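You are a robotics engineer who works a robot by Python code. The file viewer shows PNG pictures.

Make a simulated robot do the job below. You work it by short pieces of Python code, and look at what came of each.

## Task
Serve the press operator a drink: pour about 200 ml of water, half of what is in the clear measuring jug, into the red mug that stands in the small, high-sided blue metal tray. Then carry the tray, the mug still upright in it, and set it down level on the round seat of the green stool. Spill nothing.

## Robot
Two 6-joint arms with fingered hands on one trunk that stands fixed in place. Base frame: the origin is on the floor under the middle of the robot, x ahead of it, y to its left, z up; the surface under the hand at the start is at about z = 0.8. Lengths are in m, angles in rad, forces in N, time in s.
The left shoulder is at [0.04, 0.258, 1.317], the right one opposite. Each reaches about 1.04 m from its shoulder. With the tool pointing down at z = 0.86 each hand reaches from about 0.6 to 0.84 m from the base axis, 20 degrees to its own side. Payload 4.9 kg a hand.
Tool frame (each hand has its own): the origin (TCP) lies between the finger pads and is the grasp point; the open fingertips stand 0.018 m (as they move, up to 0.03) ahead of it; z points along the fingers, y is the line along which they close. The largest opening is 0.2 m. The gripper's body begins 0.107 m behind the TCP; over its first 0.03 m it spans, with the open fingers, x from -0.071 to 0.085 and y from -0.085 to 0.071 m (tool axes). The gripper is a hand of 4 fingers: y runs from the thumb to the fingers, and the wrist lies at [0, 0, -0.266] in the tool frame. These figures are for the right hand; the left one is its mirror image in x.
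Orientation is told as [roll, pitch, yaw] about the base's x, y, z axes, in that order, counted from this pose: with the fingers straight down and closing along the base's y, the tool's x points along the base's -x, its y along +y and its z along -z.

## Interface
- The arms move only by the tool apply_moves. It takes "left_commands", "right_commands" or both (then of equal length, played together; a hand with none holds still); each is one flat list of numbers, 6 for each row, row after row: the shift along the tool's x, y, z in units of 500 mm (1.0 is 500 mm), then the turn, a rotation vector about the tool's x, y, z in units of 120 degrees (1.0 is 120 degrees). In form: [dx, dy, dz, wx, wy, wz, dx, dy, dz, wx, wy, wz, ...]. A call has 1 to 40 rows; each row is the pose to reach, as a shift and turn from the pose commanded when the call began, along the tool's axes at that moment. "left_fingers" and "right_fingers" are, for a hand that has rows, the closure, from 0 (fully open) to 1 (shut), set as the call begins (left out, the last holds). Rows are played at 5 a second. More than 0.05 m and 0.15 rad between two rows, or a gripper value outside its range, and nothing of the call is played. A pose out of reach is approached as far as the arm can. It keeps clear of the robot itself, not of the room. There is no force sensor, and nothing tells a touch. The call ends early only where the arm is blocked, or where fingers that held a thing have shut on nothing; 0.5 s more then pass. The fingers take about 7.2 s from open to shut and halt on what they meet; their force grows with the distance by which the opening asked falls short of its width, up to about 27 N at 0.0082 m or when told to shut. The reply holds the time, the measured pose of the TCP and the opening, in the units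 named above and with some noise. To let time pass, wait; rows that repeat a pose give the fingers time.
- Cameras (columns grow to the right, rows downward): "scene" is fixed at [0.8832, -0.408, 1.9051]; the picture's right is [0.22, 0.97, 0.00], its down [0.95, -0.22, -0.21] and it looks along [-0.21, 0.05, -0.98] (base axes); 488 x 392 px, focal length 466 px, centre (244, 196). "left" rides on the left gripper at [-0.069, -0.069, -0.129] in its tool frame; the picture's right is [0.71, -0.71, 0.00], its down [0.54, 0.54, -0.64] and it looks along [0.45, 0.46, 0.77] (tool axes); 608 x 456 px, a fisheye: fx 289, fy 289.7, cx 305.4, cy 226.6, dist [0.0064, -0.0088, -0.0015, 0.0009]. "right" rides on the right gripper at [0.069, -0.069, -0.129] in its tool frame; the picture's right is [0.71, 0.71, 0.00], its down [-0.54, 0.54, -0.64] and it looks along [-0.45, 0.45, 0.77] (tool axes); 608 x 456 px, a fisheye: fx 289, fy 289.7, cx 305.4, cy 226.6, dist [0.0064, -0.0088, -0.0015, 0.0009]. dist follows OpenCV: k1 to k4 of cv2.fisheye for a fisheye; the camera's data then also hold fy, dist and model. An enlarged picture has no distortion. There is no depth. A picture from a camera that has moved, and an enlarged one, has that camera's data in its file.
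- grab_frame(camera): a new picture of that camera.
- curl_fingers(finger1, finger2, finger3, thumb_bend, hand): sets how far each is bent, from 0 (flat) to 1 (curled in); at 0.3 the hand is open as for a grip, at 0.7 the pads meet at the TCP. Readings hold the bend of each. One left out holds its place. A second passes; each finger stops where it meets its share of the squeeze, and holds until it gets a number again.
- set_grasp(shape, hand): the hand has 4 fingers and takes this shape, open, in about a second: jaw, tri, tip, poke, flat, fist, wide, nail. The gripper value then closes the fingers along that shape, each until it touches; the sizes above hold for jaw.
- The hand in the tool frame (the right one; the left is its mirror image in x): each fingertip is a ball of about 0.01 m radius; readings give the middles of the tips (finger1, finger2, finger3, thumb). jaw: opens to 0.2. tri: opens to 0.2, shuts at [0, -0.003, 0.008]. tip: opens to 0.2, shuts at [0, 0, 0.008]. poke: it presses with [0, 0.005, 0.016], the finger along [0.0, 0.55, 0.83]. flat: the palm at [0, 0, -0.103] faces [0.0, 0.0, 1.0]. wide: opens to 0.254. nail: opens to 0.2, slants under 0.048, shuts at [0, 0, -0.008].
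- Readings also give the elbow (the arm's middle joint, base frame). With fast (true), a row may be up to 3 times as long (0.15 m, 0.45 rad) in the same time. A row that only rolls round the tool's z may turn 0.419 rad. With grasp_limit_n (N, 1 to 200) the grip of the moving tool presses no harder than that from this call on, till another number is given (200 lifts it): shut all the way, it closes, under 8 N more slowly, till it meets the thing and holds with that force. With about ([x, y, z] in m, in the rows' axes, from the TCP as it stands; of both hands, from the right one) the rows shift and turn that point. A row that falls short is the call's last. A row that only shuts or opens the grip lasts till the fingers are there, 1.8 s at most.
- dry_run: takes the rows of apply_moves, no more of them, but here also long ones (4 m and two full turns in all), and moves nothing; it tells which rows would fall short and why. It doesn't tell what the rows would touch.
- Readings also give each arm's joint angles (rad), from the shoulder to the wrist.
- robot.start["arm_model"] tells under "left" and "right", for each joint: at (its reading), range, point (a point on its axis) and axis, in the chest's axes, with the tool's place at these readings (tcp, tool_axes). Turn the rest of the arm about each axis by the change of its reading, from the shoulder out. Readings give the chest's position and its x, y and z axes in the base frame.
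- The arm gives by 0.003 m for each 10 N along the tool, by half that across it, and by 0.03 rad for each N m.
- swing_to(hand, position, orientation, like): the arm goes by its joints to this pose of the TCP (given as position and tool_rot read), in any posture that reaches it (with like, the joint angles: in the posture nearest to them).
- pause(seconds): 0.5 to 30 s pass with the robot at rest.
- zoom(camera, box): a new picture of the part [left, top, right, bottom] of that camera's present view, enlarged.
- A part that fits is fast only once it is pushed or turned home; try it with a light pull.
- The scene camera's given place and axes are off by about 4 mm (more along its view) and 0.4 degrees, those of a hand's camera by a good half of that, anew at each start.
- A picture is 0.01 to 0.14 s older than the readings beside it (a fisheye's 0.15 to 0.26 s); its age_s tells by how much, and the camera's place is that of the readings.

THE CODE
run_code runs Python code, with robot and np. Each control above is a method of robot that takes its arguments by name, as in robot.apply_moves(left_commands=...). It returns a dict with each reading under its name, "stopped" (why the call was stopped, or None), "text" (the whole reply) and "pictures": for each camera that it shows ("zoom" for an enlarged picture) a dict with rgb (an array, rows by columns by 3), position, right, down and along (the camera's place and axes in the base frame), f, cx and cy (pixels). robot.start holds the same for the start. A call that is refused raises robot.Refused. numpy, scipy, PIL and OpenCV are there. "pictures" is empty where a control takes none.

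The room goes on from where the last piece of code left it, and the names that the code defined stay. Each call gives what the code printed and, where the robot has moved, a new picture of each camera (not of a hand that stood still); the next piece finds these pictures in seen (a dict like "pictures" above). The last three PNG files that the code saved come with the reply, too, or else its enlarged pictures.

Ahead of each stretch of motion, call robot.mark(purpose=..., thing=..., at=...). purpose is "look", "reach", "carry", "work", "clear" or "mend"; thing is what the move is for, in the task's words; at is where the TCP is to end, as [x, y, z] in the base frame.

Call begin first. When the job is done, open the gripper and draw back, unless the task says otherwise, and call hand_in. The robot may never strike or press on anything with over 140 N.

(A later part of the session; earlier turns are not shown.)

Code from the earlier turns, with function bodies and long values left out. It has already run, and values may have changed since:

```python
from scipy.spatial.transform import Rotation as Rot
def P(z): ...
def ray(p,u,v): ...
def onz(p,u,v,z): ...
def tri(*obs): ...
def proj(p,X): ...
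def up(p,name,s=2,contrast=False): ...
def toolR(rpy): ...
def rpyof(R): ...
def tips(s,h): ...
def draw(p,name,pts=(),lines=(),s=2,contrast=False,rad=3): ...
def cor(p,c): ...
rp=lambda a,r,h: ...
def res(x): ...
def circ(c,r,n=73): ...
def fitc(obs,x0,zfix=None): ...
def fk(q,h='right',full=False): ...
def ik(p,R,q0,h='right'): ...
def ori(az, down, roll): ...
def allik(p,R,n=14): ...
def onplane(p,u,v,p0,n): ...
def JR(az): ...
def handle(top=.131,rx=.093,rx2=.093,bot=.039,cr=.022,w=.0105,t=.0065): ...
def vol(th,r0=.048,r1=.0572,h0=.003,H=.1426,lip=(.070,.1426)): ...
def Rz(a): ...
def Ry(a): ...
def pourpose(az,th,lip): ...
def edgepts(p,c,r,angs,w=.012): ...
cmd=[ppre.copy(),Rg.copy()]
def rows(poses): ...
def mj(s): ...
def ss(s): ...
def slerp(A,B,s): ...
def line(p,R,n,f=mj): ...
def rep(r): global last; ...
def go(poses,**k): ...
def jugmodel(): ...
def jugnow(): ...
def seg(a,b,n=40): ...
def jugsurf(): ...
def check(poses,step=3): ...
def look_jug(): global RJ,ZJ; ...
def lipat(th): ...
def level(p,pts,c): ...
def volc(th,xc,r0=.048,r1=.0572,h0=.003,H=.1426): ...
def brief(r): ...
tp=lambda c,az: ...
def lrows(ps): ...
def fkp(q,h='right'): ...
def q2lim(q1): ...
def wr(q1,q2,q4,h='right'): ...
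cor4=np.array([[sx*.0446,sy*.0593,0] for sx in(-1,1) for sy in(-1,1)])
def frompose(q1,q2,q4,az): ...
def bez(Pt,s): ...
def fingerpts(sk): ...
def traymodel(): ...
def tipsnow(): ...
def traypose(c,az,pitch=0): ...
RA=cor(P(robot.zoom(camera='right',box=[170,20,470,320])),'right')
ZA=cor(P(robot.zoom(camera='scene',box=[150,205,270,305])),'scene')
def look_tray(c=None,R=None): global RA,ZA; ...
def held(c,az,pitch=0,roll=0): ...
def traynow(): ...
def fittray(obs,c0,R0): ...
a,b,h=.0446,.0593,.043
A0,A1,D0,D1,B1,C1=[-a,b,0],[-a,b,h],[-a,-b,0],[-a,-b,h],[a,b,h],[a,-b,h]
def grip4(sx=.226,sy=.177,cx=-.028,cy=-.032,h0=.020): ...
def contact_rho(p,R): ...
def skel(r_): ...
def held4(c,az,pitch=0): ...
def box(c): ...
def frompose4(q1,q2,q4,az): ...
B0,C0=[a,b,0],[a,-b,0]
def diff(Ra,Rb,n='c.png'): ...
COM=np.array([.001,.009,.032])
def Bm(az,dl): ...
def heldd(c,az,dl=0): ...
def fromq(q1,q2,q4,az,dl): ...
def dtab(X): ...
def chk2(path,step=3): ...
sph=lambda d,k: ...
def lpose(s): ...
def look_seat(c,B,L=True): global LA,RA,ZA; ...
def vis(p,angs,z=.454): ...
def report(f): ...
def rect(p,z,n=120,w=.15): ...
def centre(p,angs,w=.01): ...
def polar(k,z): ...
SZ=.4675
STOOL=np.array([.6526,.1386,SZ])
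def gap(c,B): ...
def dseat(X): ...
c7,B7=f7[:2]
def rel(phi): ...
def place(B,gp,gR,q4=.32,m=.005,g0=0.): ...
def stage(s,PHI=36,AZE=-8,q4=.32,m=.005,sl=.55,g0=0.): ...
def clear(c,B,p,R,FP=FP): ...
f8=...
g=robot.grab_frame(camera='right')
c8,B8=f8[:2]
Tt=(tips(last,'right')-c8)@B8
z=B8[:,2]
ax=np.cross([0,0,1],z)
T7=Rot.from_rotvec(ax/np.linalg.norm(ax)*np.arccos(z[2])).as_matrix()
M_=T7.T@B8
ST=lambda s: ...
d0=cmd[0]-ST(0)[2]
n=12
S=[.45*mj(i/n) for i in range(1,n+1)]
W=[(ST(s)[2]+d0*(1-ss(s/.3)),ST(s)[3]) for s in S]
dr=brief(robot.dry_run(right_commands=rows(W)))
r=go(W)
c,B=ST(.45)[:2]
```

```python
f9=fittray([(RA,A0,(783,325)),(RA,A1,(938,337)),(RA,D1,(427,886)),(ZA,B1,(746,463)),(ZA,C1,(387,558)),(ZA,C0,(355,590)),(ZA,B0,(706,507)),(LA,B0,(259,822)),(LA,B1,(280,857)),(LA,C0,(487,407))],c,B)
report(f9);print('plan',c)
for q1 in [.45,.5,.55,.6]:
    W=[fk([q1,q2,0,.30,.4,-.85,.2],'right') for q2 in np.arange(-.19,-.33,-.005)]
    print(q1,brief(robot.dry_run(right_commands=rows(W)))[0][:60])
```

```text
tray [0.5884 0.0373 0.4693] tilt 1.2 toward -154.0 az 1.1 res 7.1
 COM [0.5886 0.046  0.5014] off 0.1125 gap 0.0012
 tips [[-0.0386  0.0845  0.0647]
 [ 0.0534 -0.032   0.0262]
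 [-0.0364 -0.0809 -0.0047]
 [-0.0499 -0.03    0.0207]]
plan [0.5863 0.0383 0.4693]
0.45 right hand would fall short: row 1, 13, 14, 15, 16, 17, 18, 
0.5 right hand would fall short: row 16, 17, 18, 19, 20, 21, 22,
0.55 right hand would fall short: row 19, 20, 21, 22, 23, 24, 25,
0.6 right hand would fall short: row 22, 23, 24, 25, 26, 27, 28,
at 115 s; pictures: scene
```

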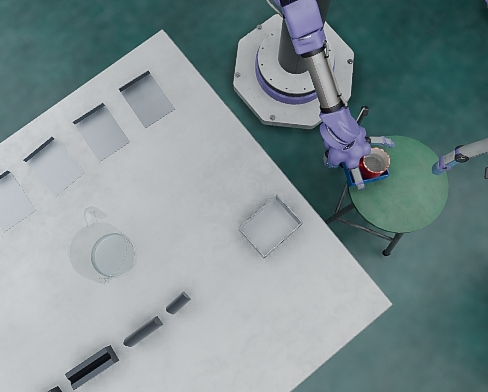

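```python
c9,B9=f9[:2]
G_p=B9.T@(cmd[0]-c9);G_R=B9.T@cmd[1]
Tt=(tips(last,'right')-c9)@B9;PA=Tt[3];PX=(Tt[1]-Tt[3])/np.linalg.norm(Tt[1]-Tt[3])
z=B9[:,2];ax=np.cross([0,0,1],z);T7=Rot.from_rotvec(ax/np.linalg.norm(ax)*np.arccos(z[2])).as_matrix()
M_=T7.T@B9;az7=np.degrees(np.arctan2(M_[1,0],M_[0,0]))
FP=fingerpts([skel(.122),skel(.093),skel(.125),skel(.011)])
for phi in [10,14,18,22,26]:
    for az in [-15,-20,-25,-30]:
        o=place(Rz(az),*rel(phi),q4=.26,m=-.036,g0=.0)
        if o is None: print(phi,az,None);continue
        c,B,p,R,v=o;com=c+B@COM
        K=np.linalg.norm((c+cor4@B.T-STOOL)[:,:2],axis=1)
        print(phi,az,'c',c.round(3),'coff',np.linalg.norm((c-STOOL)[:2]).round(3),'corner',K.max().round(3),'q1',round(v,3),*clear(c,B,p,R,FP),brief(robot.dry_run(right_commands=rows(line(p,R,10))))[0][:50])
```

```text
10 -15 c [0.597 0.076 0.468] coff 0.084 corner 0.157 q1 0.529 [0.02  0.034 0.088 0.035] [0.085 0.027 0.071 0.022] right hand would fall short: row 4, 5, 6, 7, 8, 9,
10 -20 c [0.608 0.068 0.468] coff 0.084 corner 0.154 q1 0.529 [0.02  0.034 0.088 0.035] [0.085 0.027 0.072 0.021] right hand would fall short: row 4, 5, 6, 7, 8, 9,
10 -25 c [0.619 0.058 0.468] coff 0.087 corner 0.154 q1 0.529 [0.02  0.034 0.088 0.035] [0.085 0.027 0.073 0.021] right hand would fall short: row 4, 5, 6, 7, 8, 9,
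10 -30 c [0.629 0.047 0.468] coff 0.094 corner 0.165 q1 0.529 [0.02  0.034 0.088 0.035] [0.085 0.03  0.074 0.021] right hand would fall short: row 4, 5, 6, 7, 8, 9,
14 -15 c [0.591 0.088 0.467] coff 0.08 corner 0.154 q1 0.511 [0.02  0.033 0.09  0.035] [0.092 0.027 0.061 0.021] right hand would fall short: row 3, 4, 5, 6, 7, 8,
14 -20 c [0.604 0.079 0.467] coff 0.077 corner 0.15 q1 0.511 [0.02  0.033 0.09  0.035] [0.092 0.027 0.061 0.021] right hand would fall short: row 4, 5, 6, 7, 8, 9,
14 -25 c [0.616 0.069 0.467] coff 0.079 corner 0.146 q1 0.511 [0.02  0.033 0.09  0.035] [0.092 0.027 0.062 0.021] right hand would fall short: row 4, 5, 6, 7, 8, 9,
14 -30 c [0.627 0.058 0.467] coff 0.085 corner 0.156 q1 0.511 [0.02  0.033 0.09  0.035] [0.092 0.027 0.063 0.021] right hand would fall short: row 4, 5, 6, 7, 8, 9,
18 -15 c [0.582 0.099 0.468] coff 0.081 corner 0.155 q1 0.49 [0.021 0.033 0.092 0.035] [0.099 0.027 0.054 0.022] right hand would fall short: row 3, 4, 5, 6, 7, 8,
18 -20 c [0.597 0.089 0.468] coff 0.075 corner 0.148 q1 0.49 [0.021 0.033 0.092 0.035] [0.099 0.027 0.054 0.021] right hand would fall short: row 3, 4, 5, 6, 7, 8,
18 -25 c [0.61  0.079 0.468] coff 0.074 corner 0.144 q1 0.49 [0.021 0.033 0.092 0.035] [0.099 0.027 0.054 0.021] right hand would fall short: row 3, 4, 5, 6, 7, 8,
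18 -30 c [0.622 0.067 0.468] coff 0.078 corner 0.147 q1 0.49 [0.021 0.033 0.092 0.035] [0.099 0.027 0.054 0.021] right hand would fall short: row 3, 4, 5, 6, 7, 8,
22 -15 c [0.572 0.108 0.468] coff 0.086 corner 0.159 q1 0.466 [0.022 0.033 0.094 0.035] [0.105 0.027 0.052 0.025] right hand would fall short: row 3, 4, 5, 6, 7, 8,
22 -20 c [0.588 0.098 0.468] coff 0.077 corner 0.151 q1 0.466 [0.022 0.033 0.094 0.035] [0.105 0.027 0.05  0.021] right hand would fall short: row 3, 4, 5, 6, 7, 8,
22 -25 c [0.602 0.087 0.468] coff 0.072 corner 0.145 q1 0.466 [0.022 0.033 0.094 0.035] [0.105 0.027 0.05  0.021] right hand would fall short: row 3, 4, 5, 6, 7, 8,
22 -30 c [0.616 0.074 0.468] coff 0.074 corner 0.141 q1 0.466 [0.022 0.033 0.094 0.035] [0.105 0.027 0.049 0.021] right hand would fall short: row 3, 4, 5, 6, 7, 8,
26 -15 c [0.559 0.116 0.468] coff 0.096 corner 0.167 q1 0.439 [0.023 0.033 0.096 0.035] [0.111 0.027 0.054 0.03 ] right hand would fall short: row 2, 3, 4, 5, 6, 7,
26 -20 c [0.576 0.105 0.468] coff 0.084 corner 0.157 q1 0.439 [0.023 0.033 0.096 0.035] [0.111 0.027 0.051 0.024] right hand would fall short: row 2, 3, 4, 5, 6, 7,
26 -25 c [0.592 0.094 0.468] coff 0.076 corner 0.149 q1 0.439 [0.023 0.033 0.096 0.035] [0.111 0.027 0.049 0.021] right hand would fall short: row 3, 4, 5, 6, 7, 8,
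26 -30 c [0.606 0.081 0.468] coff 0.074 corner 0.144 q1 0.439 [0.023 0.033 0.096 0.035] [0.111 0.027 0.048 0.021] right hand would fall short: row 3, 4, 5, 6, 7, 8,
at 115 s; pictures: scene
```

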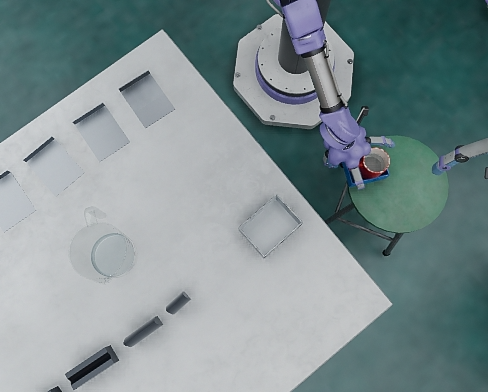

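```python
qn,e=ik(cmd[0],cmd[1],last['right_joint angles']);m0=qn[1]-q2lim(qn[0]);q40=qn[3];g00=gap(c9,B9);print(m0,q40,g00)
ST=lambda s:stage(s,PHI=16,AZE=-24,q4=q40+(.275-q40)*s,m=m0+(-.03-m0)*s,sl=.4,g0=g00+(.0003-g00)*ss((s-.75)/.25))
d0=cmd[0]-ST(0)[2];print('start mismatch',d0)
n=15;S=[mj(i/n) for i in range(1,n+1)];O=[ST(s) for s in S]
W=[(o[2]+d0*(1-ss(s/.3)),o[3]) for s,o in zip(S,O)]
for o in O[2::3]: print(o[0].round(4),np.linalg.norm((o[0]-STOOL)[:2]).round(3),*clear(*o[:4],FP))
dr=brief(robot.dry_run(right_commands=rows(W)));print(dr)
assert dr==['every row is in reach'] and np.linalg.norm(d0)<.003
robot.mark(purpose='carry',thing='blue tray onto the seat of the green stool',at=W[-1][0].tolist())
r=robot.curl_fingers(finger3=.2,hand='right');rep(r)
```

```text
-0.008977151761692836 0.3184234306115223 0.001198207767804166
start mismatch [-0.  0. -0.]
[0.5893 0.0406 0.4693] 0.117 [0.019 0.033 0.083 0.035] [0.069 0.029 0.108 0.037]
[0.5926 0.0525 0.4688] 0.105 [0.019 0.034 0.085 0.035] [0.076 0.028 0.095 0.031]
[0.6035 0.0657 0.4687] 0.088 [0.02  0.034 0.088 0.035] [0.087 0.028 0.075 0.023]
[0.6112 0.0699 0.4679] 0.08 [0.021 0.033 0.091 0.035] [0.094 0.027 0.063 0.021]
[0.613  0.0702 0.4678] 0.079 [0.021 0.033 0.091 0.035] [0.096 0.027 0.061 0.021]
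["right hand would fall short: row 6, 7, 8, 9, 10, 11, 12, 13, 14, 15 (row 6: the arm would meet the robot's body; short by 0.003 m and 0.035 rad; no clear posture reaches the last pose from here)"]
Traceback (most recent call last):
  File "code88", line 8, in <module>
    assert dr==['every row is in reach'] and np.linalg.norm(d0)<.003
           ^^^^^^^^^^^^^^^^^^^^^^^^^^^^^^^^^^^^^^^^^^^^^^^^^^^^^^^^^
AssertionError
at 115 s; pictures: scene
```

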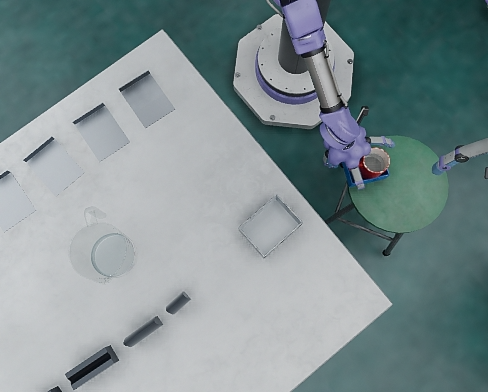

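```python
for mE,PHI,AZE in [(-.009,16,-22),(-.004,16,-21),(.002,16,-20)]:
    ST=lambda s:stage(s,PHI=PHI,AZE=AZE,q4=q40+(.275-q40)*s,m=m0+(mE-m0)*s,sl=.4,g0=g00+(.0003-g00)*ss((s-.75)/.25))
    O=[ST(s) for s in S];W=[(o[2],o[3]) for o in O]
    dr=brief(robot.dry_run(right_commands=rows(W)));print(mE,O[-1][0].round(4),np.linalg.norm((O[-1][0]-STOOL)[:2]).round(3),dr)
    if dr==['every row is in reach']: break
assert dr==['every row is in reach']
robot.mark(purpose='carry',thing='blue tray onto the seat of the green stool',at=W[-1][0].tolist())
r=robot.curl_fingers(finger3=.2,hand='right');rep(r)
```

```text
-0.009 [0.6135 0.0603 0.4678] 0.087 ['every row is in reach']
t 116.5 stopped None pos [0.5487, 0.0042, 0.4976] err [ 0.0003 -0.0013  0.0006] roterr [0.001  0.0025 0.0012]
 w 0.111 [0.2, 0.36, 0.33, 0.7] [[0.1254, 0.0008, 0.0007], [0.0001, 0.0945, 0.0071], [-0.1022, -0.0003, 0.0109], [-0.0002, -0.0094, 0.0079]] q [0.546, -0.237, 0.0, 0.312, 0.393, -0.897, 0.234]
at 117 s; pictures: scene, right
```

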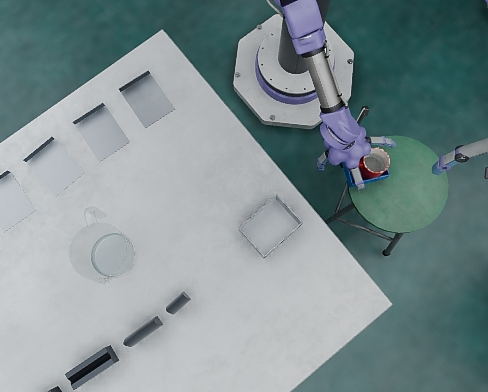

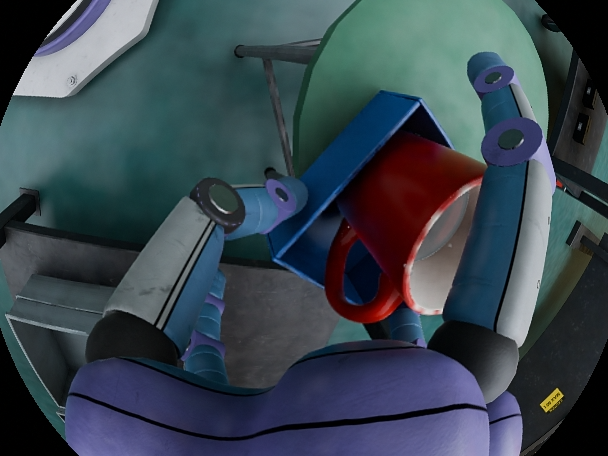

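```python
FP=fingerpts([skel(.125),skel(.094),skel(.10),skel(.01)])
print(clear(*O[-1][:4],FP))
dr=brief(robot.dry_run(right_commands=rows(W)));assert dr==['every row is in reach'],dr
r=go(W)
c,B=O[-1][:2];look_seat(c,B)
```

```text
(array([0.023, 0.034, 0.089, 0.034]), array([0.099, 0.027, 0.044, 0.021]))
t 119.9 stopped None pos [0.5648, 0.0433, 0.4966] err [ 0.0007 -0.0016  0.0005] roterr [0.0024 0.0004 0.0047]
 w 0.1109 [0.2, 0.36, 0.33, 0.7] [[0.1254, 0.0008, 0.0007], [0.0001, 0.0945, 0.0071], [-0.1022, -0.0003, 0.0109], [-0.0001, -0.0092, 0.0074]] q [0.515, -0.223, 0.0, 0.255, 0.78, -0.623, 0.12]
["right joints allow a turn about the tool's z of: [2.967, 0.0]"]
at 120 s; pictures: scene, right, a.png, b.png, c.png
```

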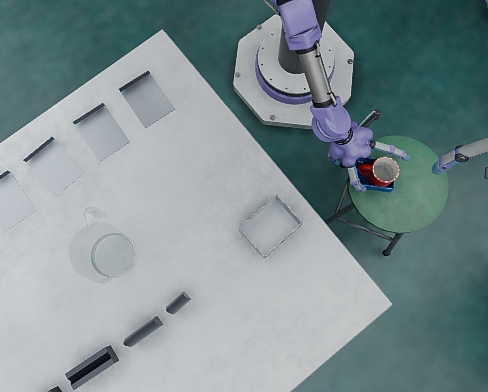

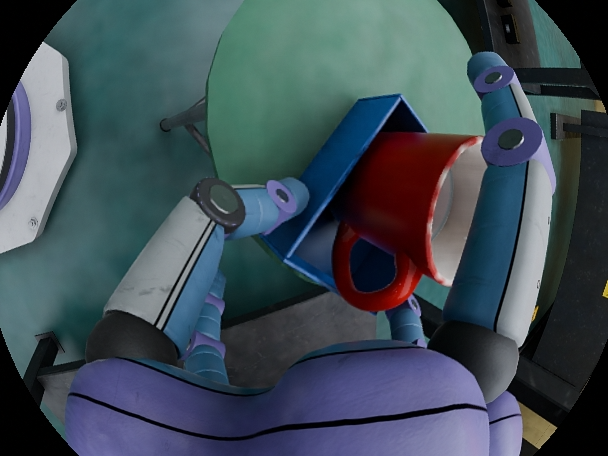

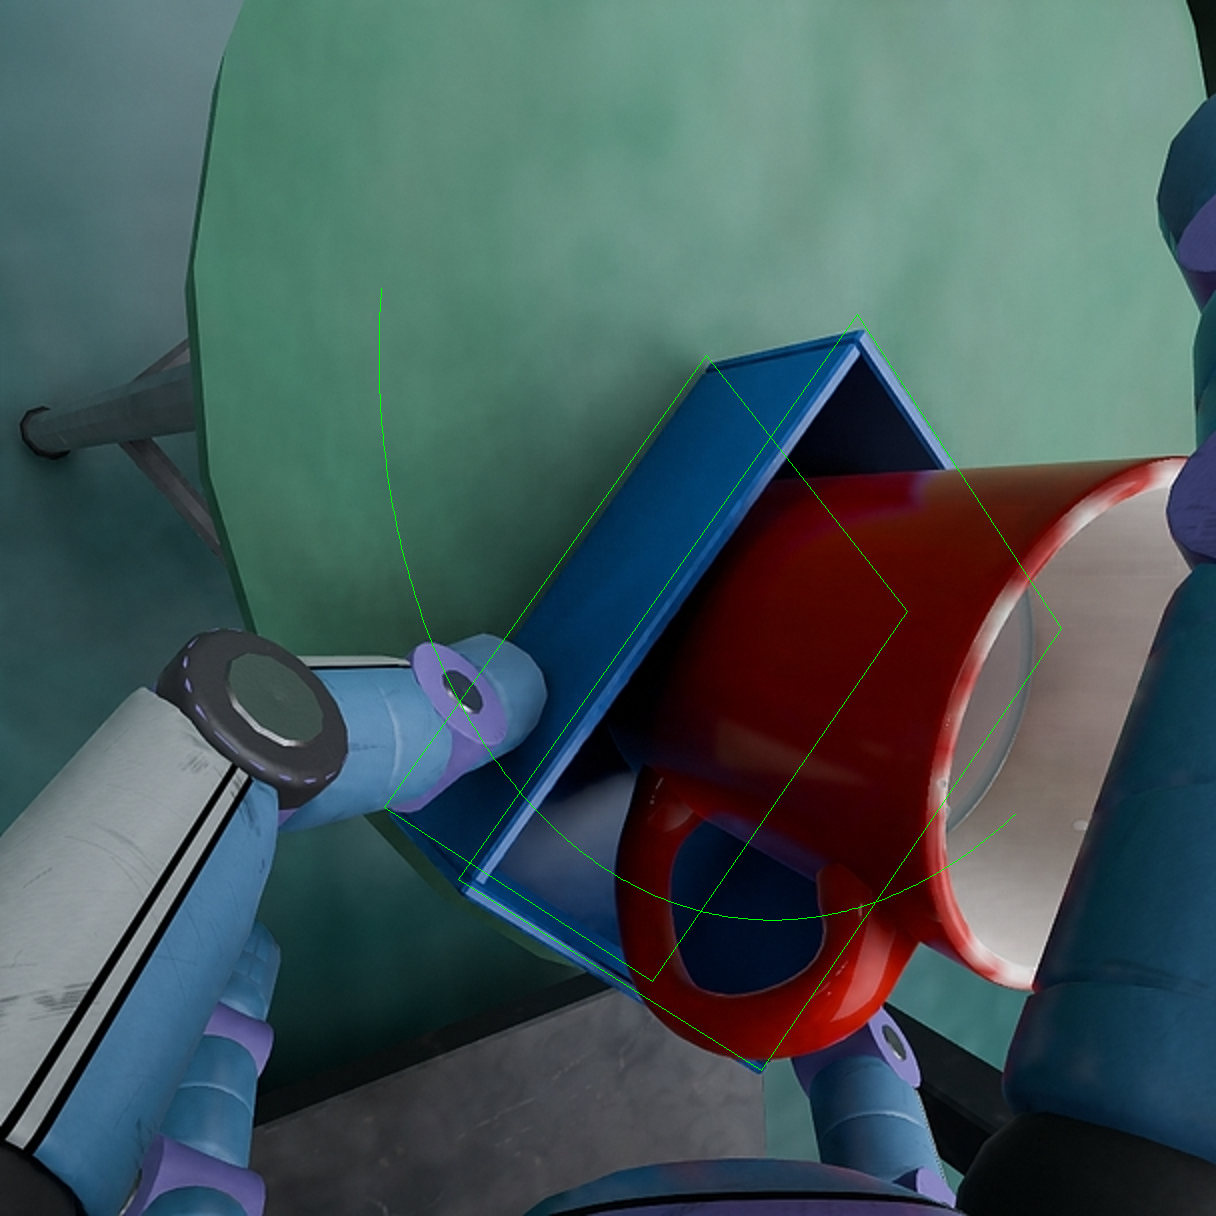

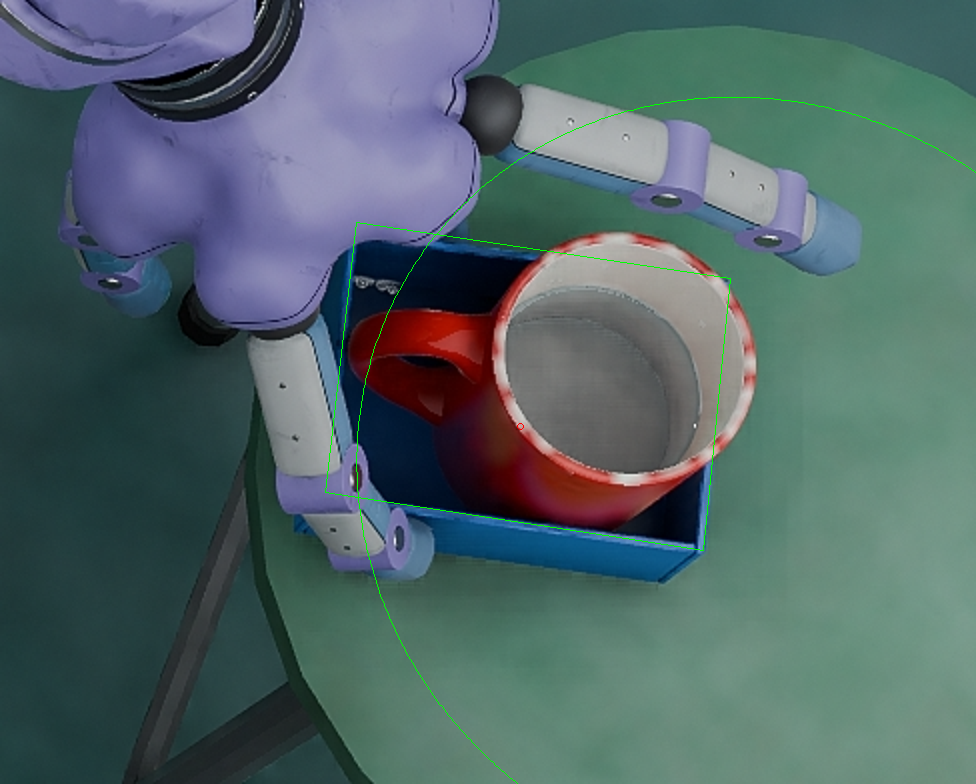

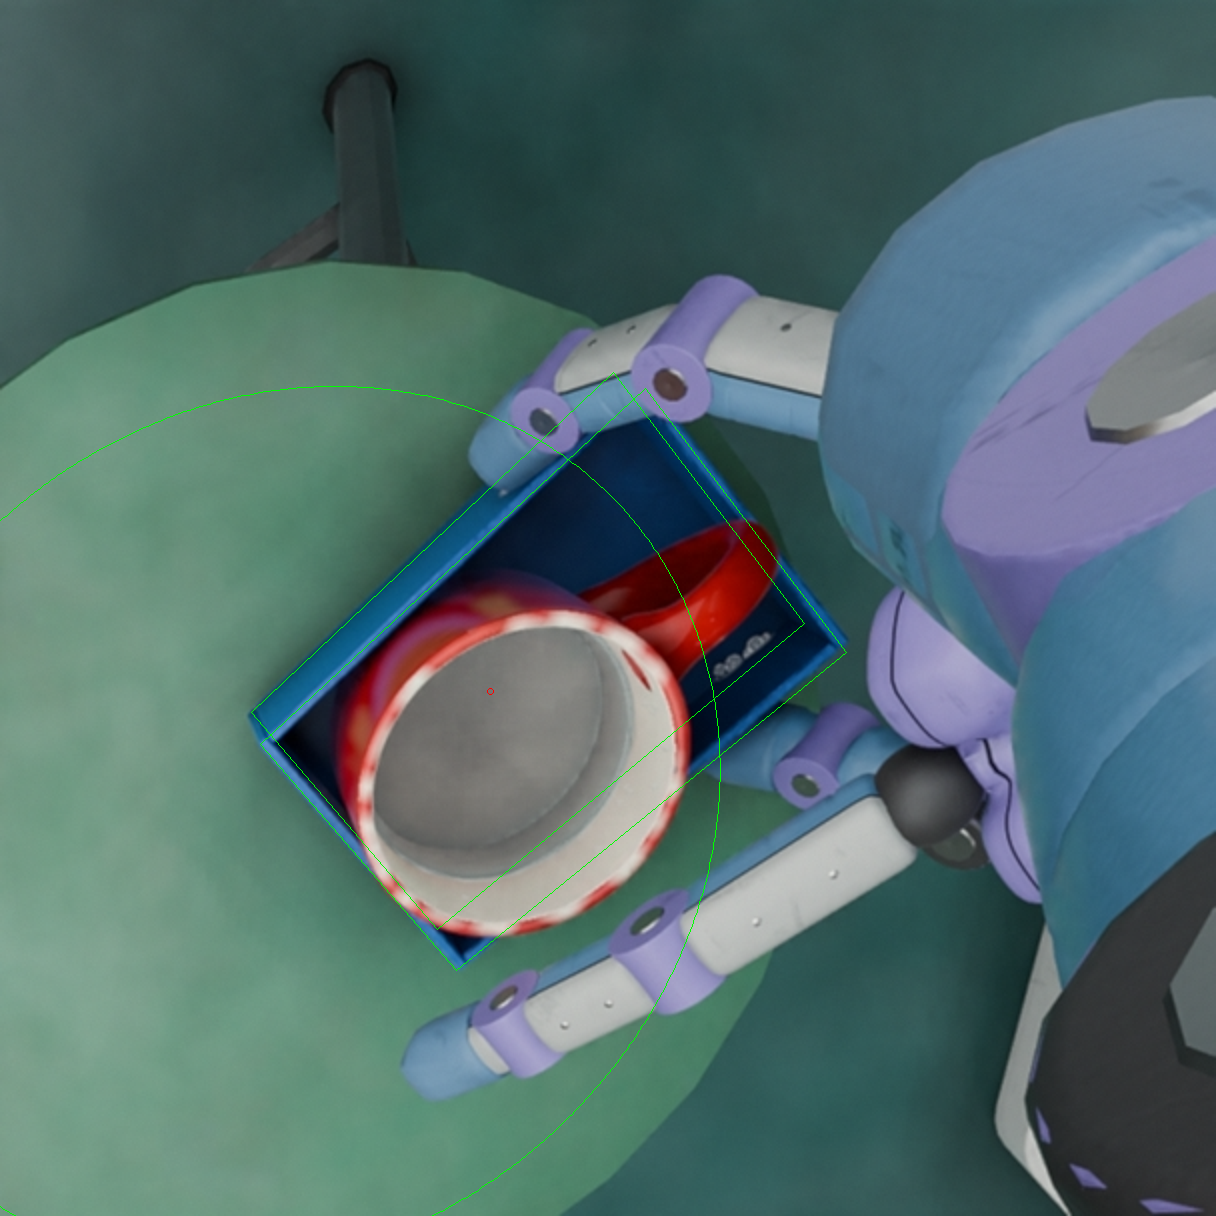

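```python
f10=fittray([(RA,A0,(706,364)),(RA,A1,(862,330)),(RA,D1,(464,892)),(RA,C1,(760,1073)),(ZA,B1,(702,551)),(ZA,C0,(294,530)),(ZA,B0,(661,584)),(LA,B0,(247,715)),(LA,B1,(260,745)),(LA,A1,(457,969)),(LA,D1,(848,644))],c,B)
report(f10)
c10=f10[0].copy();c10[2]=SZ;az10=np.degrees(np.arctan2(f10[1][1,0],f10[1][0,0]));B10=Rz(az10)
print('stool in tray frame',B10.T@(STOOL-c10))
print('hand in tray',B10.T@(cmd[0]-c10));print(B10.T@cmd[1])
Rx=lambda d:Rot.from_euler('x',d,degrees=True).as_matrix()
Rdn=np.array([[0,1,0],[1,0,0],[0,0,-1.]]).T
t3=np.array([-.11,0,.008])
def pushpose(y,tilt=48,hh=.022,x=0.,yaw=0):
    R=B10@Rz(yaw)@Rx(tilt)@Rdn;return c10+B10@np.array([x,y,hh])-R@t3,R
for hh in [.02,.026]:
  for tilt in [44,50,56,62]:
    for yaw in [0,-8,-16]:
        out=[]
        for d in [.03,.04,.05]:
            p,R=pushpose(-.0685+d,tilt,hh,yaw=yaw);q,e=ik(p,R,last['right_joint angles']);out.append((round(e,4),round(q[3],2),round(q[1]-q2lim(q[0]),3)))
        print(hh,tilt,yaw,[tuple(map(float,o)) for o in out],q[4:].round(2))
```

```text
tray [0.6145 0.0594 0.4676] tilt 0.8 toward -69.0 az -21.4 res 4.8
 COM [0.6189 0.067  0.4997] off 0.0792 gap -0.0007
 tips [[-0.0416  0.0723  0.0974]
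 [ 0.0541 -0.0312  0.029 ]
 [-0.0388 -0.1122 -0.0364]
 [-0.0494 -0.0286  0.0221]]
stool in tray frame [0.0066 0.0877 0.    ]
hand in tray [-0.0417 -0.0319  0.0286]
[[-0.0055  0.9981  0.0618]
 [ 0.8304 -0.0299  0.5563]
 [ 0.5571  0.0544 -0.8287]]
0.02 44 0 [(0.0073, 0.17, 0.031), (0.0115, 0.17, 0.019), (0.0158, 0.17, 0.008)] [ 1.03 -0.7   0.03]
0.02 44 -8 [(0.0005, 0.17, 0.019), (0.0048, 0.17, 0.007), (0.0092, 0.17, -0.004)] [ 1.02 -0.59  0.07]
0.02 44 -16 [(0.0, 0.41, -0.043), (0.0, 0.27, -0.026), (0.0036, 0.17, -0.019)] [ 1.   -0.46  0.13]
0.02 50 0 [(0.0048, 0.17, 0.059), (0.0085, 0.17, 0.048), (0.0124, 0.17, 0.036)] [ 1.26 -0.76 -0.15]
0.02 50 -8 [(0.0, 0.38, 0.006), (0.0001, 0.17, 0.033), (0.0041, 0.17, 0.021)] [ 1.3  -0.64 -0.16]
0.02 50 -16 [(0.0, 0.53, -0.045), (0.0, 0.45, -0.041), (0.0, 0.35, -0.032)] [ 1.17 -0.55  0.  ]
0.02 56 0 [(0.0056, 0.17, 0.085), (0.009, 0.17, 0.073), (0.0126, 0.17, 0.061)] [ 1.47 -0.83 -0.29]
0.02 56 -8 [(0.0, 0.4, 0.026), (0.0, 0.27, 0.038), (0.0028, 0.17, 0.044)] [ 1.54 -0.71 -0.34]
0.02 56 -16 [(0.0, 0.56, -0.031), (0.0, 0.5, -0.03), (0.0, 0.42, -0.026)] [ 1.41 -0.61 -0.18]
0.02 62 0 [(0.0097, 0.17, 0.107), (0.0128, 0.17, 0.095), (0.0159, 0.17, 0.084)] [ 1.65 -0.92 -0.4 ]
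0.02 62 -8 [(0.0, 0.3, 0.065), (0.0018, 0.17, 0.075), (0.0051, 0.17, 0.063)] [ 1.75 -0.81 -0.48]
0.02 62 -16 [(0.0, 0.53, -0.006), (0.0, 0.47, -0.006), (0.0, 0.39, -0.003)] [ 1.69 -0.69 -0.4 ]
0.026 44 0 [(0.0035, 0.17, 0.033), (0.0077, 0.17, 0.021), (0.012, 0.17, 0.01)] [ 1.03 -0.71  0.04]
0.026 44 -8 [(0.0, 0.37, -0.016), (0.0008, 0.17, 0.009), (0.0053, 0.17, -0.003)] [ 1.02 -0.6   0.08]
0.026 44 -16 [(0.0, 0.49, -0.059), (0.0, 0.4, -0.052), (0.0, 0.24, -0.03)] [ 0.93 -0.5   0.21]
0.026 50 0 [(0.0009, 0.17, 0.062), (0.0047, 0.17, 0.05), (0.0086, 0.17, 0.038)] [ 1.26 -0.77 -0.14]
0.026 50 -8 [(0.0, 0.47, -0.011), (0.0, 0.38, -0.005), (0.0001, 0.17, 0.023)] [ 1.29 -0.64 -0.15]
0.026 50 -16 [(0.0, 0.59, -0.057), (0.0, 0.53, -0.055), (0.0, 0.45, -0.051)] [ 1.09 -0.58  0.1 ]
0.026 56 0 [(0.0018, 0.17, 0.087), (0.0052, 0.17, 0.075), (0.0087, 0.17, 0.064)] [ 1.47 -0.84 -0.28]
0.026 56 -8 [(0.0, 0.48, 0.01), (0.0, 0.41, 0.013), (0.0, 0.29, 0.025)] [ 1.46 -0.74 -0.24]
0.026 56 -16 [(0.0, 0.61, -0.042), (0.0, 0.56, -0.043), (0.0, 0.5, -0.042)] [ 1.34 -0.63 -0.1 ]
0.026 62 0 [(0.0059, 0.17, 0.109), (0.0089, 0.17, 0.098), (0.0121, 0.17, 0.086)] [ 1.65 -0.93 -0.39]
0.026 62 -8 [(0.0, 0.42, 0.043), (0.0, 0.33, 0.048), (0.0011, 0.17, 0.066)] [ 1.75 -0.82 -0.47]
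0.026 62 -16 [(0.0, 0.59, -0.018), (0.0, 0.54, -0.02), (0.0, 0.48, -0.019)] [ 1.61 -0.69 -0.32]
at 120 s; pictures: none, as the robot has not moved
```

```python
SH=np.array([.04,-.258,1.317])
def jpath(P0,P1,n,f=mj):
    q0,_=ik(*P0,last['right_joint angles']);q1,e=ik(*P1,q0);assert e<1e-4,e
    out=[]
    for i in range(1,n+1):
        s=f(i/n);q=q0+(q1-q0)*s;R=slerp(P0[1],P1[1],s);out.append((wr(q[0],q[1],q[3])+.2657*R[:,2],R))
    return out
from scipy.spatial import cKDTree
wallpts=np.vstack([seg([x0,y0,zz],[x1,y1,zz],40) for zz in np.linspace(0,h,12) for (x0,y0),(x1,y1) in [((-a,-b),(a,-b)),((a,-b),(a,b)),((a,b),(-a,b)),((-a,b),(-a,-b))]]);wt=cKDTree(wallpts)
PRE=pushpose(-.085,54,.025,x=-.002,yaw=-10);END=pushpose(-.0688+.05,54,.025,x=.001,yaw=-10)
for P_ in (PRE,END):
    q,e=ik(*P_,last['right_joint angles']);print(q.round(3),e,q[1]-q2lim(q[0]))
W1=jpath(tuple(cmd),PRE,12)
for rt in [.05,.09]:
    FP=fingerpts([skel(.125),skel(.11),skel(.11),skel(rt)]);print('thumb',rt)
    for p,R in W1[1::2]:
        Xt=(p+FP@R.T-c10)@B10
        print(Xt[53].round(3),'mug,seat',*clear(c10,B10,p,R,FP),'tray',wt.query(Xt)[0].reshape(4,18).min(1).round(3))
W2=[(PRE[0]+(END[0]-PRE[0])*mj(i/14),END[1]) for i in range(1,15)]
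print(brief(robot.dry_run(right_commands=rows(W1+W2))))
```

```text
[ 0.293 -0.153  0.     0.731  1.255 -0.863  0.084] 7.793775931010252e-14 0.002231471307031996
[ 0.527 -0.22   0.     0.333  1.356 -0.689 -0.15 ] 2.029350553748227e-08 0.004395504983003173
thumb 0.05
[-0.039 -0.117 -0.038] mug,seat [0.025 0.045 0.088 0.063] [0.102 0.03  0.05  0.027] tray [0.06  0.022 0.069 0.044]
[-0.031 -0.109 -0.031] mug,seat [0.032 0.052 0.082 0.049] [0.12  0.043 0.04  0.035] tray [0.078 0.034 0.059 0.034]
[-0.02  -0.098 -0.015] mug,seat [0.058 0.066 0.067 0.032] [0.154 0.067 0.028 0.059] tray [0.111 0.055 0.042 0.025]
[-0.009 -0.09   0.006] mug,seat [0.095 0.08  0.047 0.019] [0.191 0.097 0.027 0.089] tray [0.148 0.081 0.03  0.047]
[-0.003 -0.086  0.022] mug,seat [0.119 0.089 0.035 0.018] [0.215 0.116 0.038 0.11 ] tray [0.173 0.098 0.026 0.067]
[-0.002 -0.085  0.025] mug,seat [0.124 0.092 0.033 0.021] [0.22  0.121 0.041 0.114] tray [0.178 0.102 0.026 0.071]
thumb 0.09
[-0.039 -0.117 -0.038] mug,seat [0.025 0.045 0.088 0.099] [0.102 0.03  0.05  0.037] tray [0.06  0.022 0.069 0.084]
[-0.031 -0.109 -0.031] mug,seat [0.032 0.052 0.082 0.086] [0.12  0.043 0.04  0.044] tray [0.078 0.034 0.059 0.074]
[-0.02  -0.098 -0.015] mug,seat [0.058 0.066 0.067 0.068] [0.154 0.067 0.028 0.06 ] tray [0.111 0.055 0.042 0.061]
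[-0.009 -0.09   0.006] mug,seat [0.095 0.08  0.047 0.053] [0.191 0.097 0.027 0.089] tray [0.148 0.081 0.03  0.064]
[-0.003 -0.086  0.022] mug,seat [0.119 0.089 0.035 0.047] [0.215 0.116 0.038 0.109] tray [0.173 0.098 0.026 0.076]
[-0.002 -0.085  0.025] mug,seat [0.124 0.092 0.033 0.047] [0.22  0.121 0.041 0.114] tray [0.178 0.102 0.026 0.079]
["right hand would fall short: row 17, 18, 19, 20, 21, 22, 23, 24, 25, 26 (row 17: the arm would meet the robot's body; short by 0.007 m and 0.0 rad; another posture of the arm reaches the last pose)"]
at 120 s; pictures: scene
```

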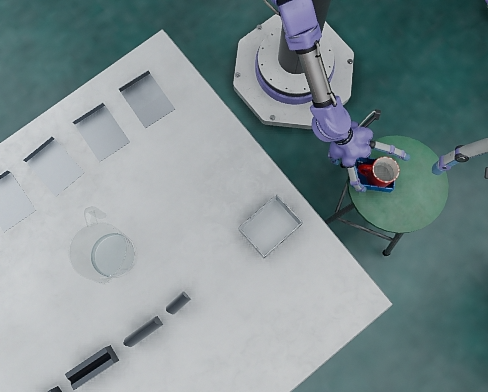

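```python
def pushpath(y0=-.085,y1=-.0688+.047,n=14):
    return [pushpose(y0+(y1-y0)*s,54+s,.025,x=-.001+.002*s,yaw=-4-5*s) for s in [mj(i/n) for i in range(n+1)]]
PP=pushpath();PRE=PP[0];W2=PP[1:];W1=jpath(tuple(cmd),PRE,12)
q=last['right_joint angles']
for P_ in (W1+W2)[1::2]:
    q,e=ik(*P_,q);print(q[:4].round(3),round(q[1]-q2lim(q[0]),3),end=' | ')
FP=fingerpts([skel(.125),skel(.11),skel(.11),skel(.085)])
C=np.array([np.r_[clear(c10,B10,p,R,FP)] for p,R in jpath(tuple(cmd),PRE,40)]);print('\nmin',C.min(0))
dr=brief(robot.dry_run(right_commands=rows(W1+W2)));print(dr)
assert dr==['every row is in reach']
robot.mark(purpose='clear',thing='blue tray',at=cmd[0].tolist())
r=robot.curl_fingers(finger2=.28,finger3=.3,thumb_bend=.3,hand='right');rep(r)
if r['right_bend'][3]>.42 or r['right_bend'][1]>.32:
    r=robot.curl_fingers(finger2=.28,finger3=.3,thumb_bend=.3,hand='right');rep(r)
look_seat(c10,B10)
```

```text
[ 0.497 -0.223  0.     0.288] -0.007 | [ 0.472 -0.207  0.     0.352] 0.0 | [ 0.429 -0.181  0.     0.46 ] 0.013 | [ 0.386 -0.156  0.     0.568] 0.025 | [ 0.36  -0.14   0.     0.632] 0.033 | [ 0.355 -0.137  0.     0.645] 0.035 | [ 0.357 -0.139  0.     0.641] 0.033 | [ 0.37  -0.148  0.     0.618] 0.028 | [ 0.397 -0.165  0.     0.569] 0.019 | [ 0.436 -0.184  0.     0.497] 0.012 | [ 0.48  -0.2    0.     0.415] 0.01 | [ 0.513 -0.208  0.     0.354] 0.012 | [ 0.521 -0.209  0.     0.339] 0.013 | 
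min [0.024 0.043 0.033 0.052 0.099 0.028 0.025 0.035]
['every row is in reach']
t 121.8 stopped None pos [0.5631, 0.0438, 0.4957] err [-0.001  -0.0011 -0.0004] roterr [0.0014 0.0035 0.0044]
 w 0.1513 [0.2, 0.28, 0.3, 0.3] [[0.1248, -0.0005, 0.0007], [0.0004, 0.1132, 0.0071], [-0.1096, -0.0004, 0.0086], [-0.0001, -0.1087, 0.0084]] q [0.52, -0.223, 0.0, 0.241, 0.791, -0.616, 0.108]
at 122 s; pictures: scene, right, a.png, b.png, c.png
```

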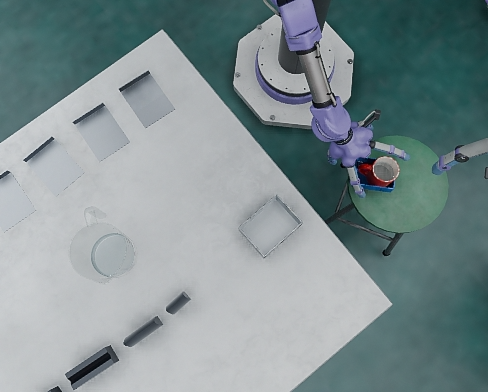

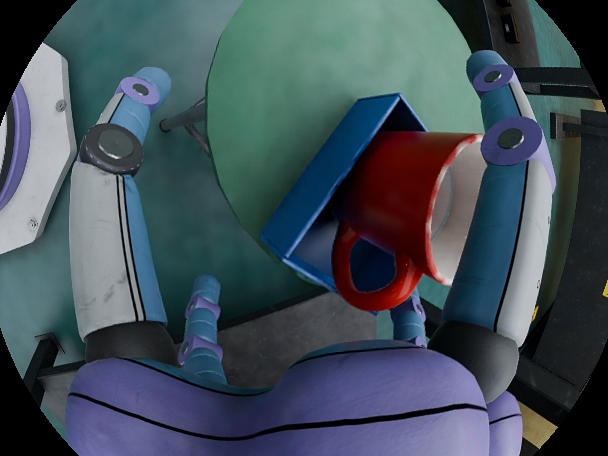

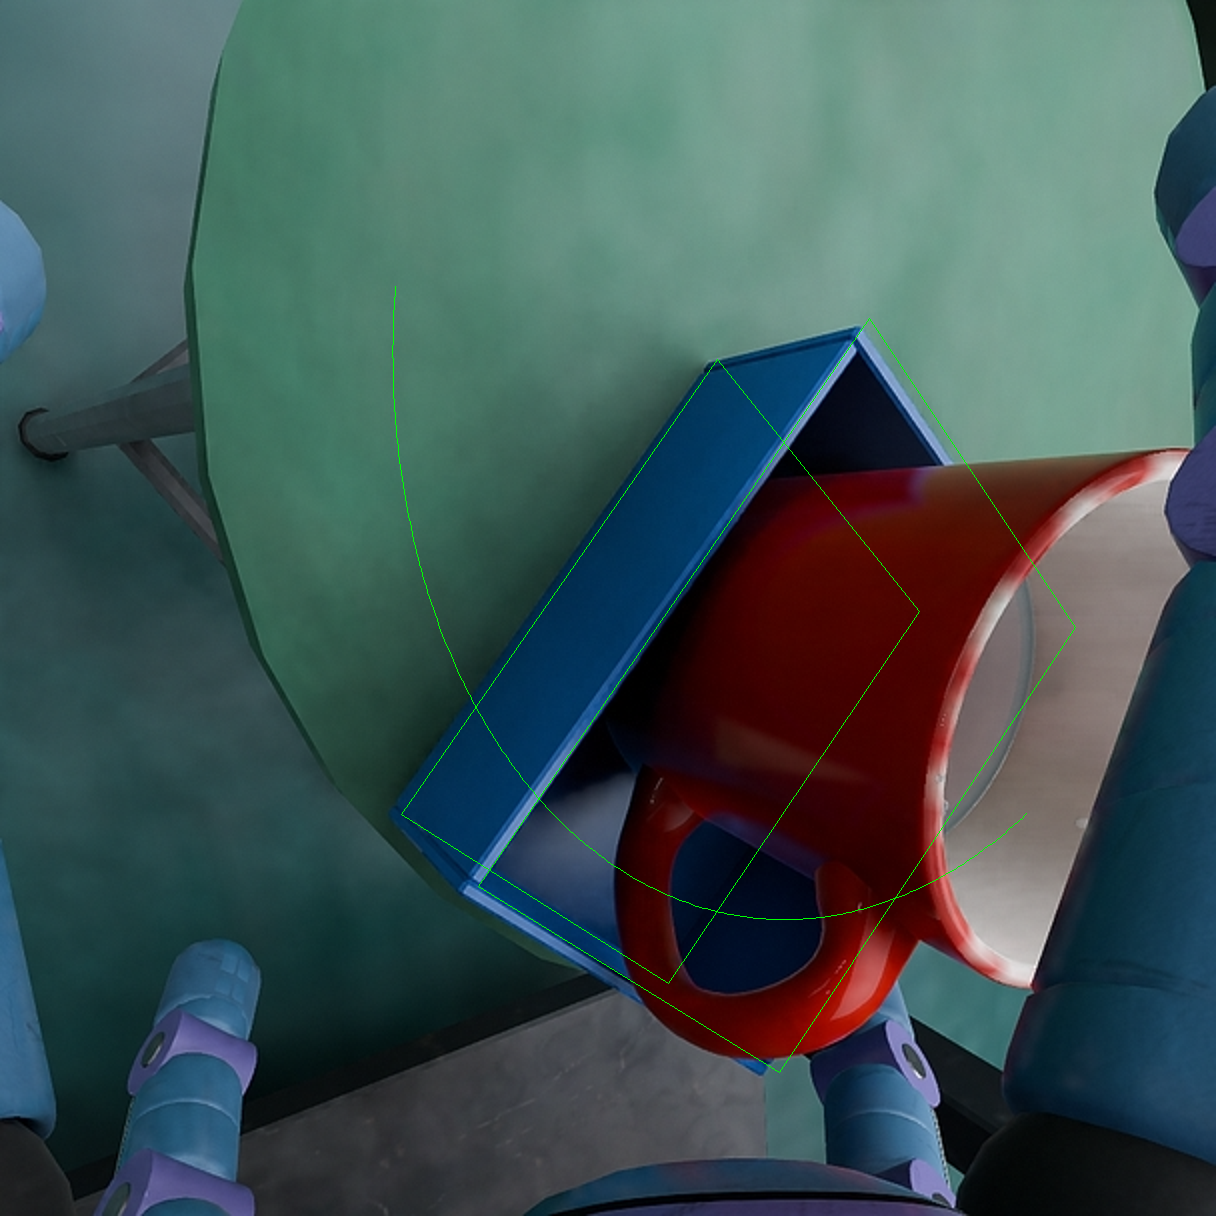

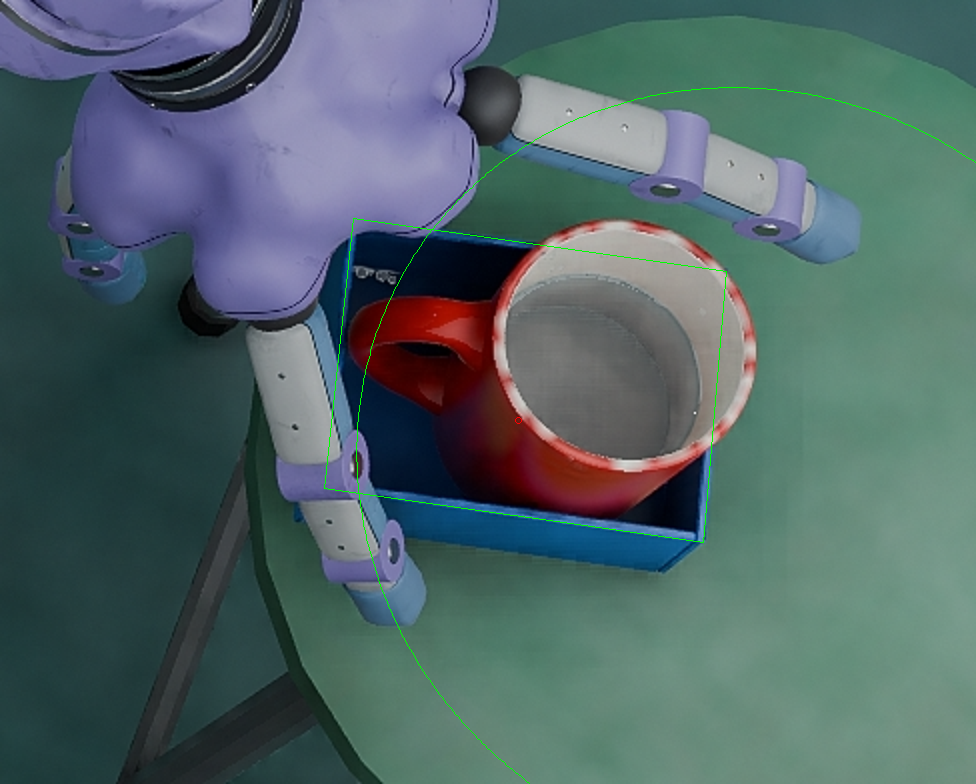

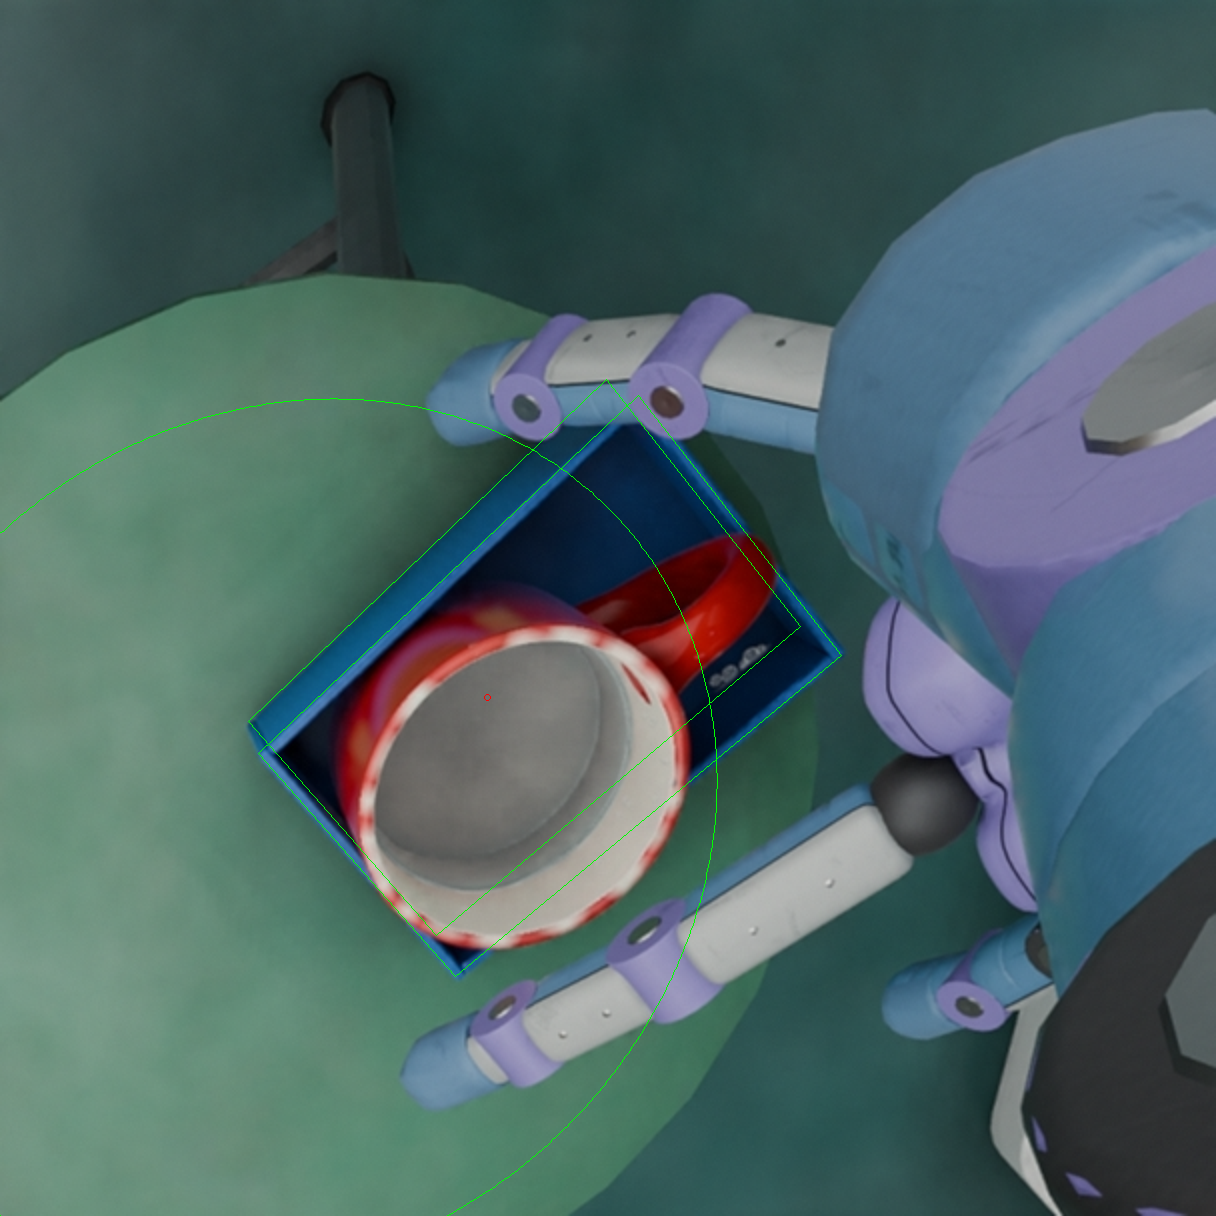

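```python
dr=brief(robot.dry_run(right_commands=rows(W1+W2)));assert dr==['every row is in reach'],dr
robot.mark(purpose='reach',thing='end wall of the blue tray',at=W1[-1][0].tolist())
r=go(W1);print((tips(last,'right')-c10)@B10)
assert r['stopped'] is None and np.linalg.norm(np.array(r['right_position'])-cmd[0])<.004
dr=brief(robot.dry_run(right_commands=rows(W2)));assert dr==['every row is in reach'],dr
robot.mark(purpose='work',thing='push the blue tray fully onto the flat of the stool seat',at=W2[-1][0].tolist())
r=go(W2);print((tips(last,'right')-c10)@B10)
c=c10+B10@[0,.046,0];look_seat(c,B10)
```

```text
t 124.4 stopped None pos [0.6073, 0.032, 0.5872] err [-0.0002 -0.0012  0.0011] roterr [ 0.0015  0.0019 -0.0035]
 w 0.1514 [0.2, 0.28, 0.3, 0.3] [[0.1248, -0.0005, 0.0007], [0.0004, 0.1132, 0.0071], [-0.1102, 0.0, 0.0082], [0.0001, -0.1098, 0.0084]] q [0.351, -0.138, 0.0, 0.653, 1.297, -0.953, 0.038]
["right joints allow a turn about the tool's z of: [2.967, -2.967]"]
[[ 0.0084  0.0456  0.2203]
 [ 0.1166 -0.0305  0.1156]
 [-0.0012 -0.086   0.0257]
 [-0.1057 -0.0132  0.1151]]
t 127.7 stopped None pos [0.6362, 0.0866, 0.5869] err [ 0.0001 -0.0009 -0.0003] roterr [-0.0008 -0.0035  0.0016]
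 w 0.1514 [0.2, 0.28, 0.3, 0.3] [[0.1248, -0.0005, 0.0007], [0.0004, 0.1132, 0.0071], [-0.109, -0.0011, 0.0072], [0.0001, -0.1098, 0.0084]] q [0.517, -0.208, 0.0, 0.346, 1.391, -0.724, -0.175]
["right joints allow a turn about the tool's z of: [3.142, -2.793]"]
[[ 0.0206  0.1046  0.2213]
 [ 0.123   0.0217  0.1161]
 [ 0.0007 -0.0225  0.0259]
 [-0.0971  0.0571  0.1143]]
at 128 s; pictures: scene, right, a.png, b.png, c.png
```

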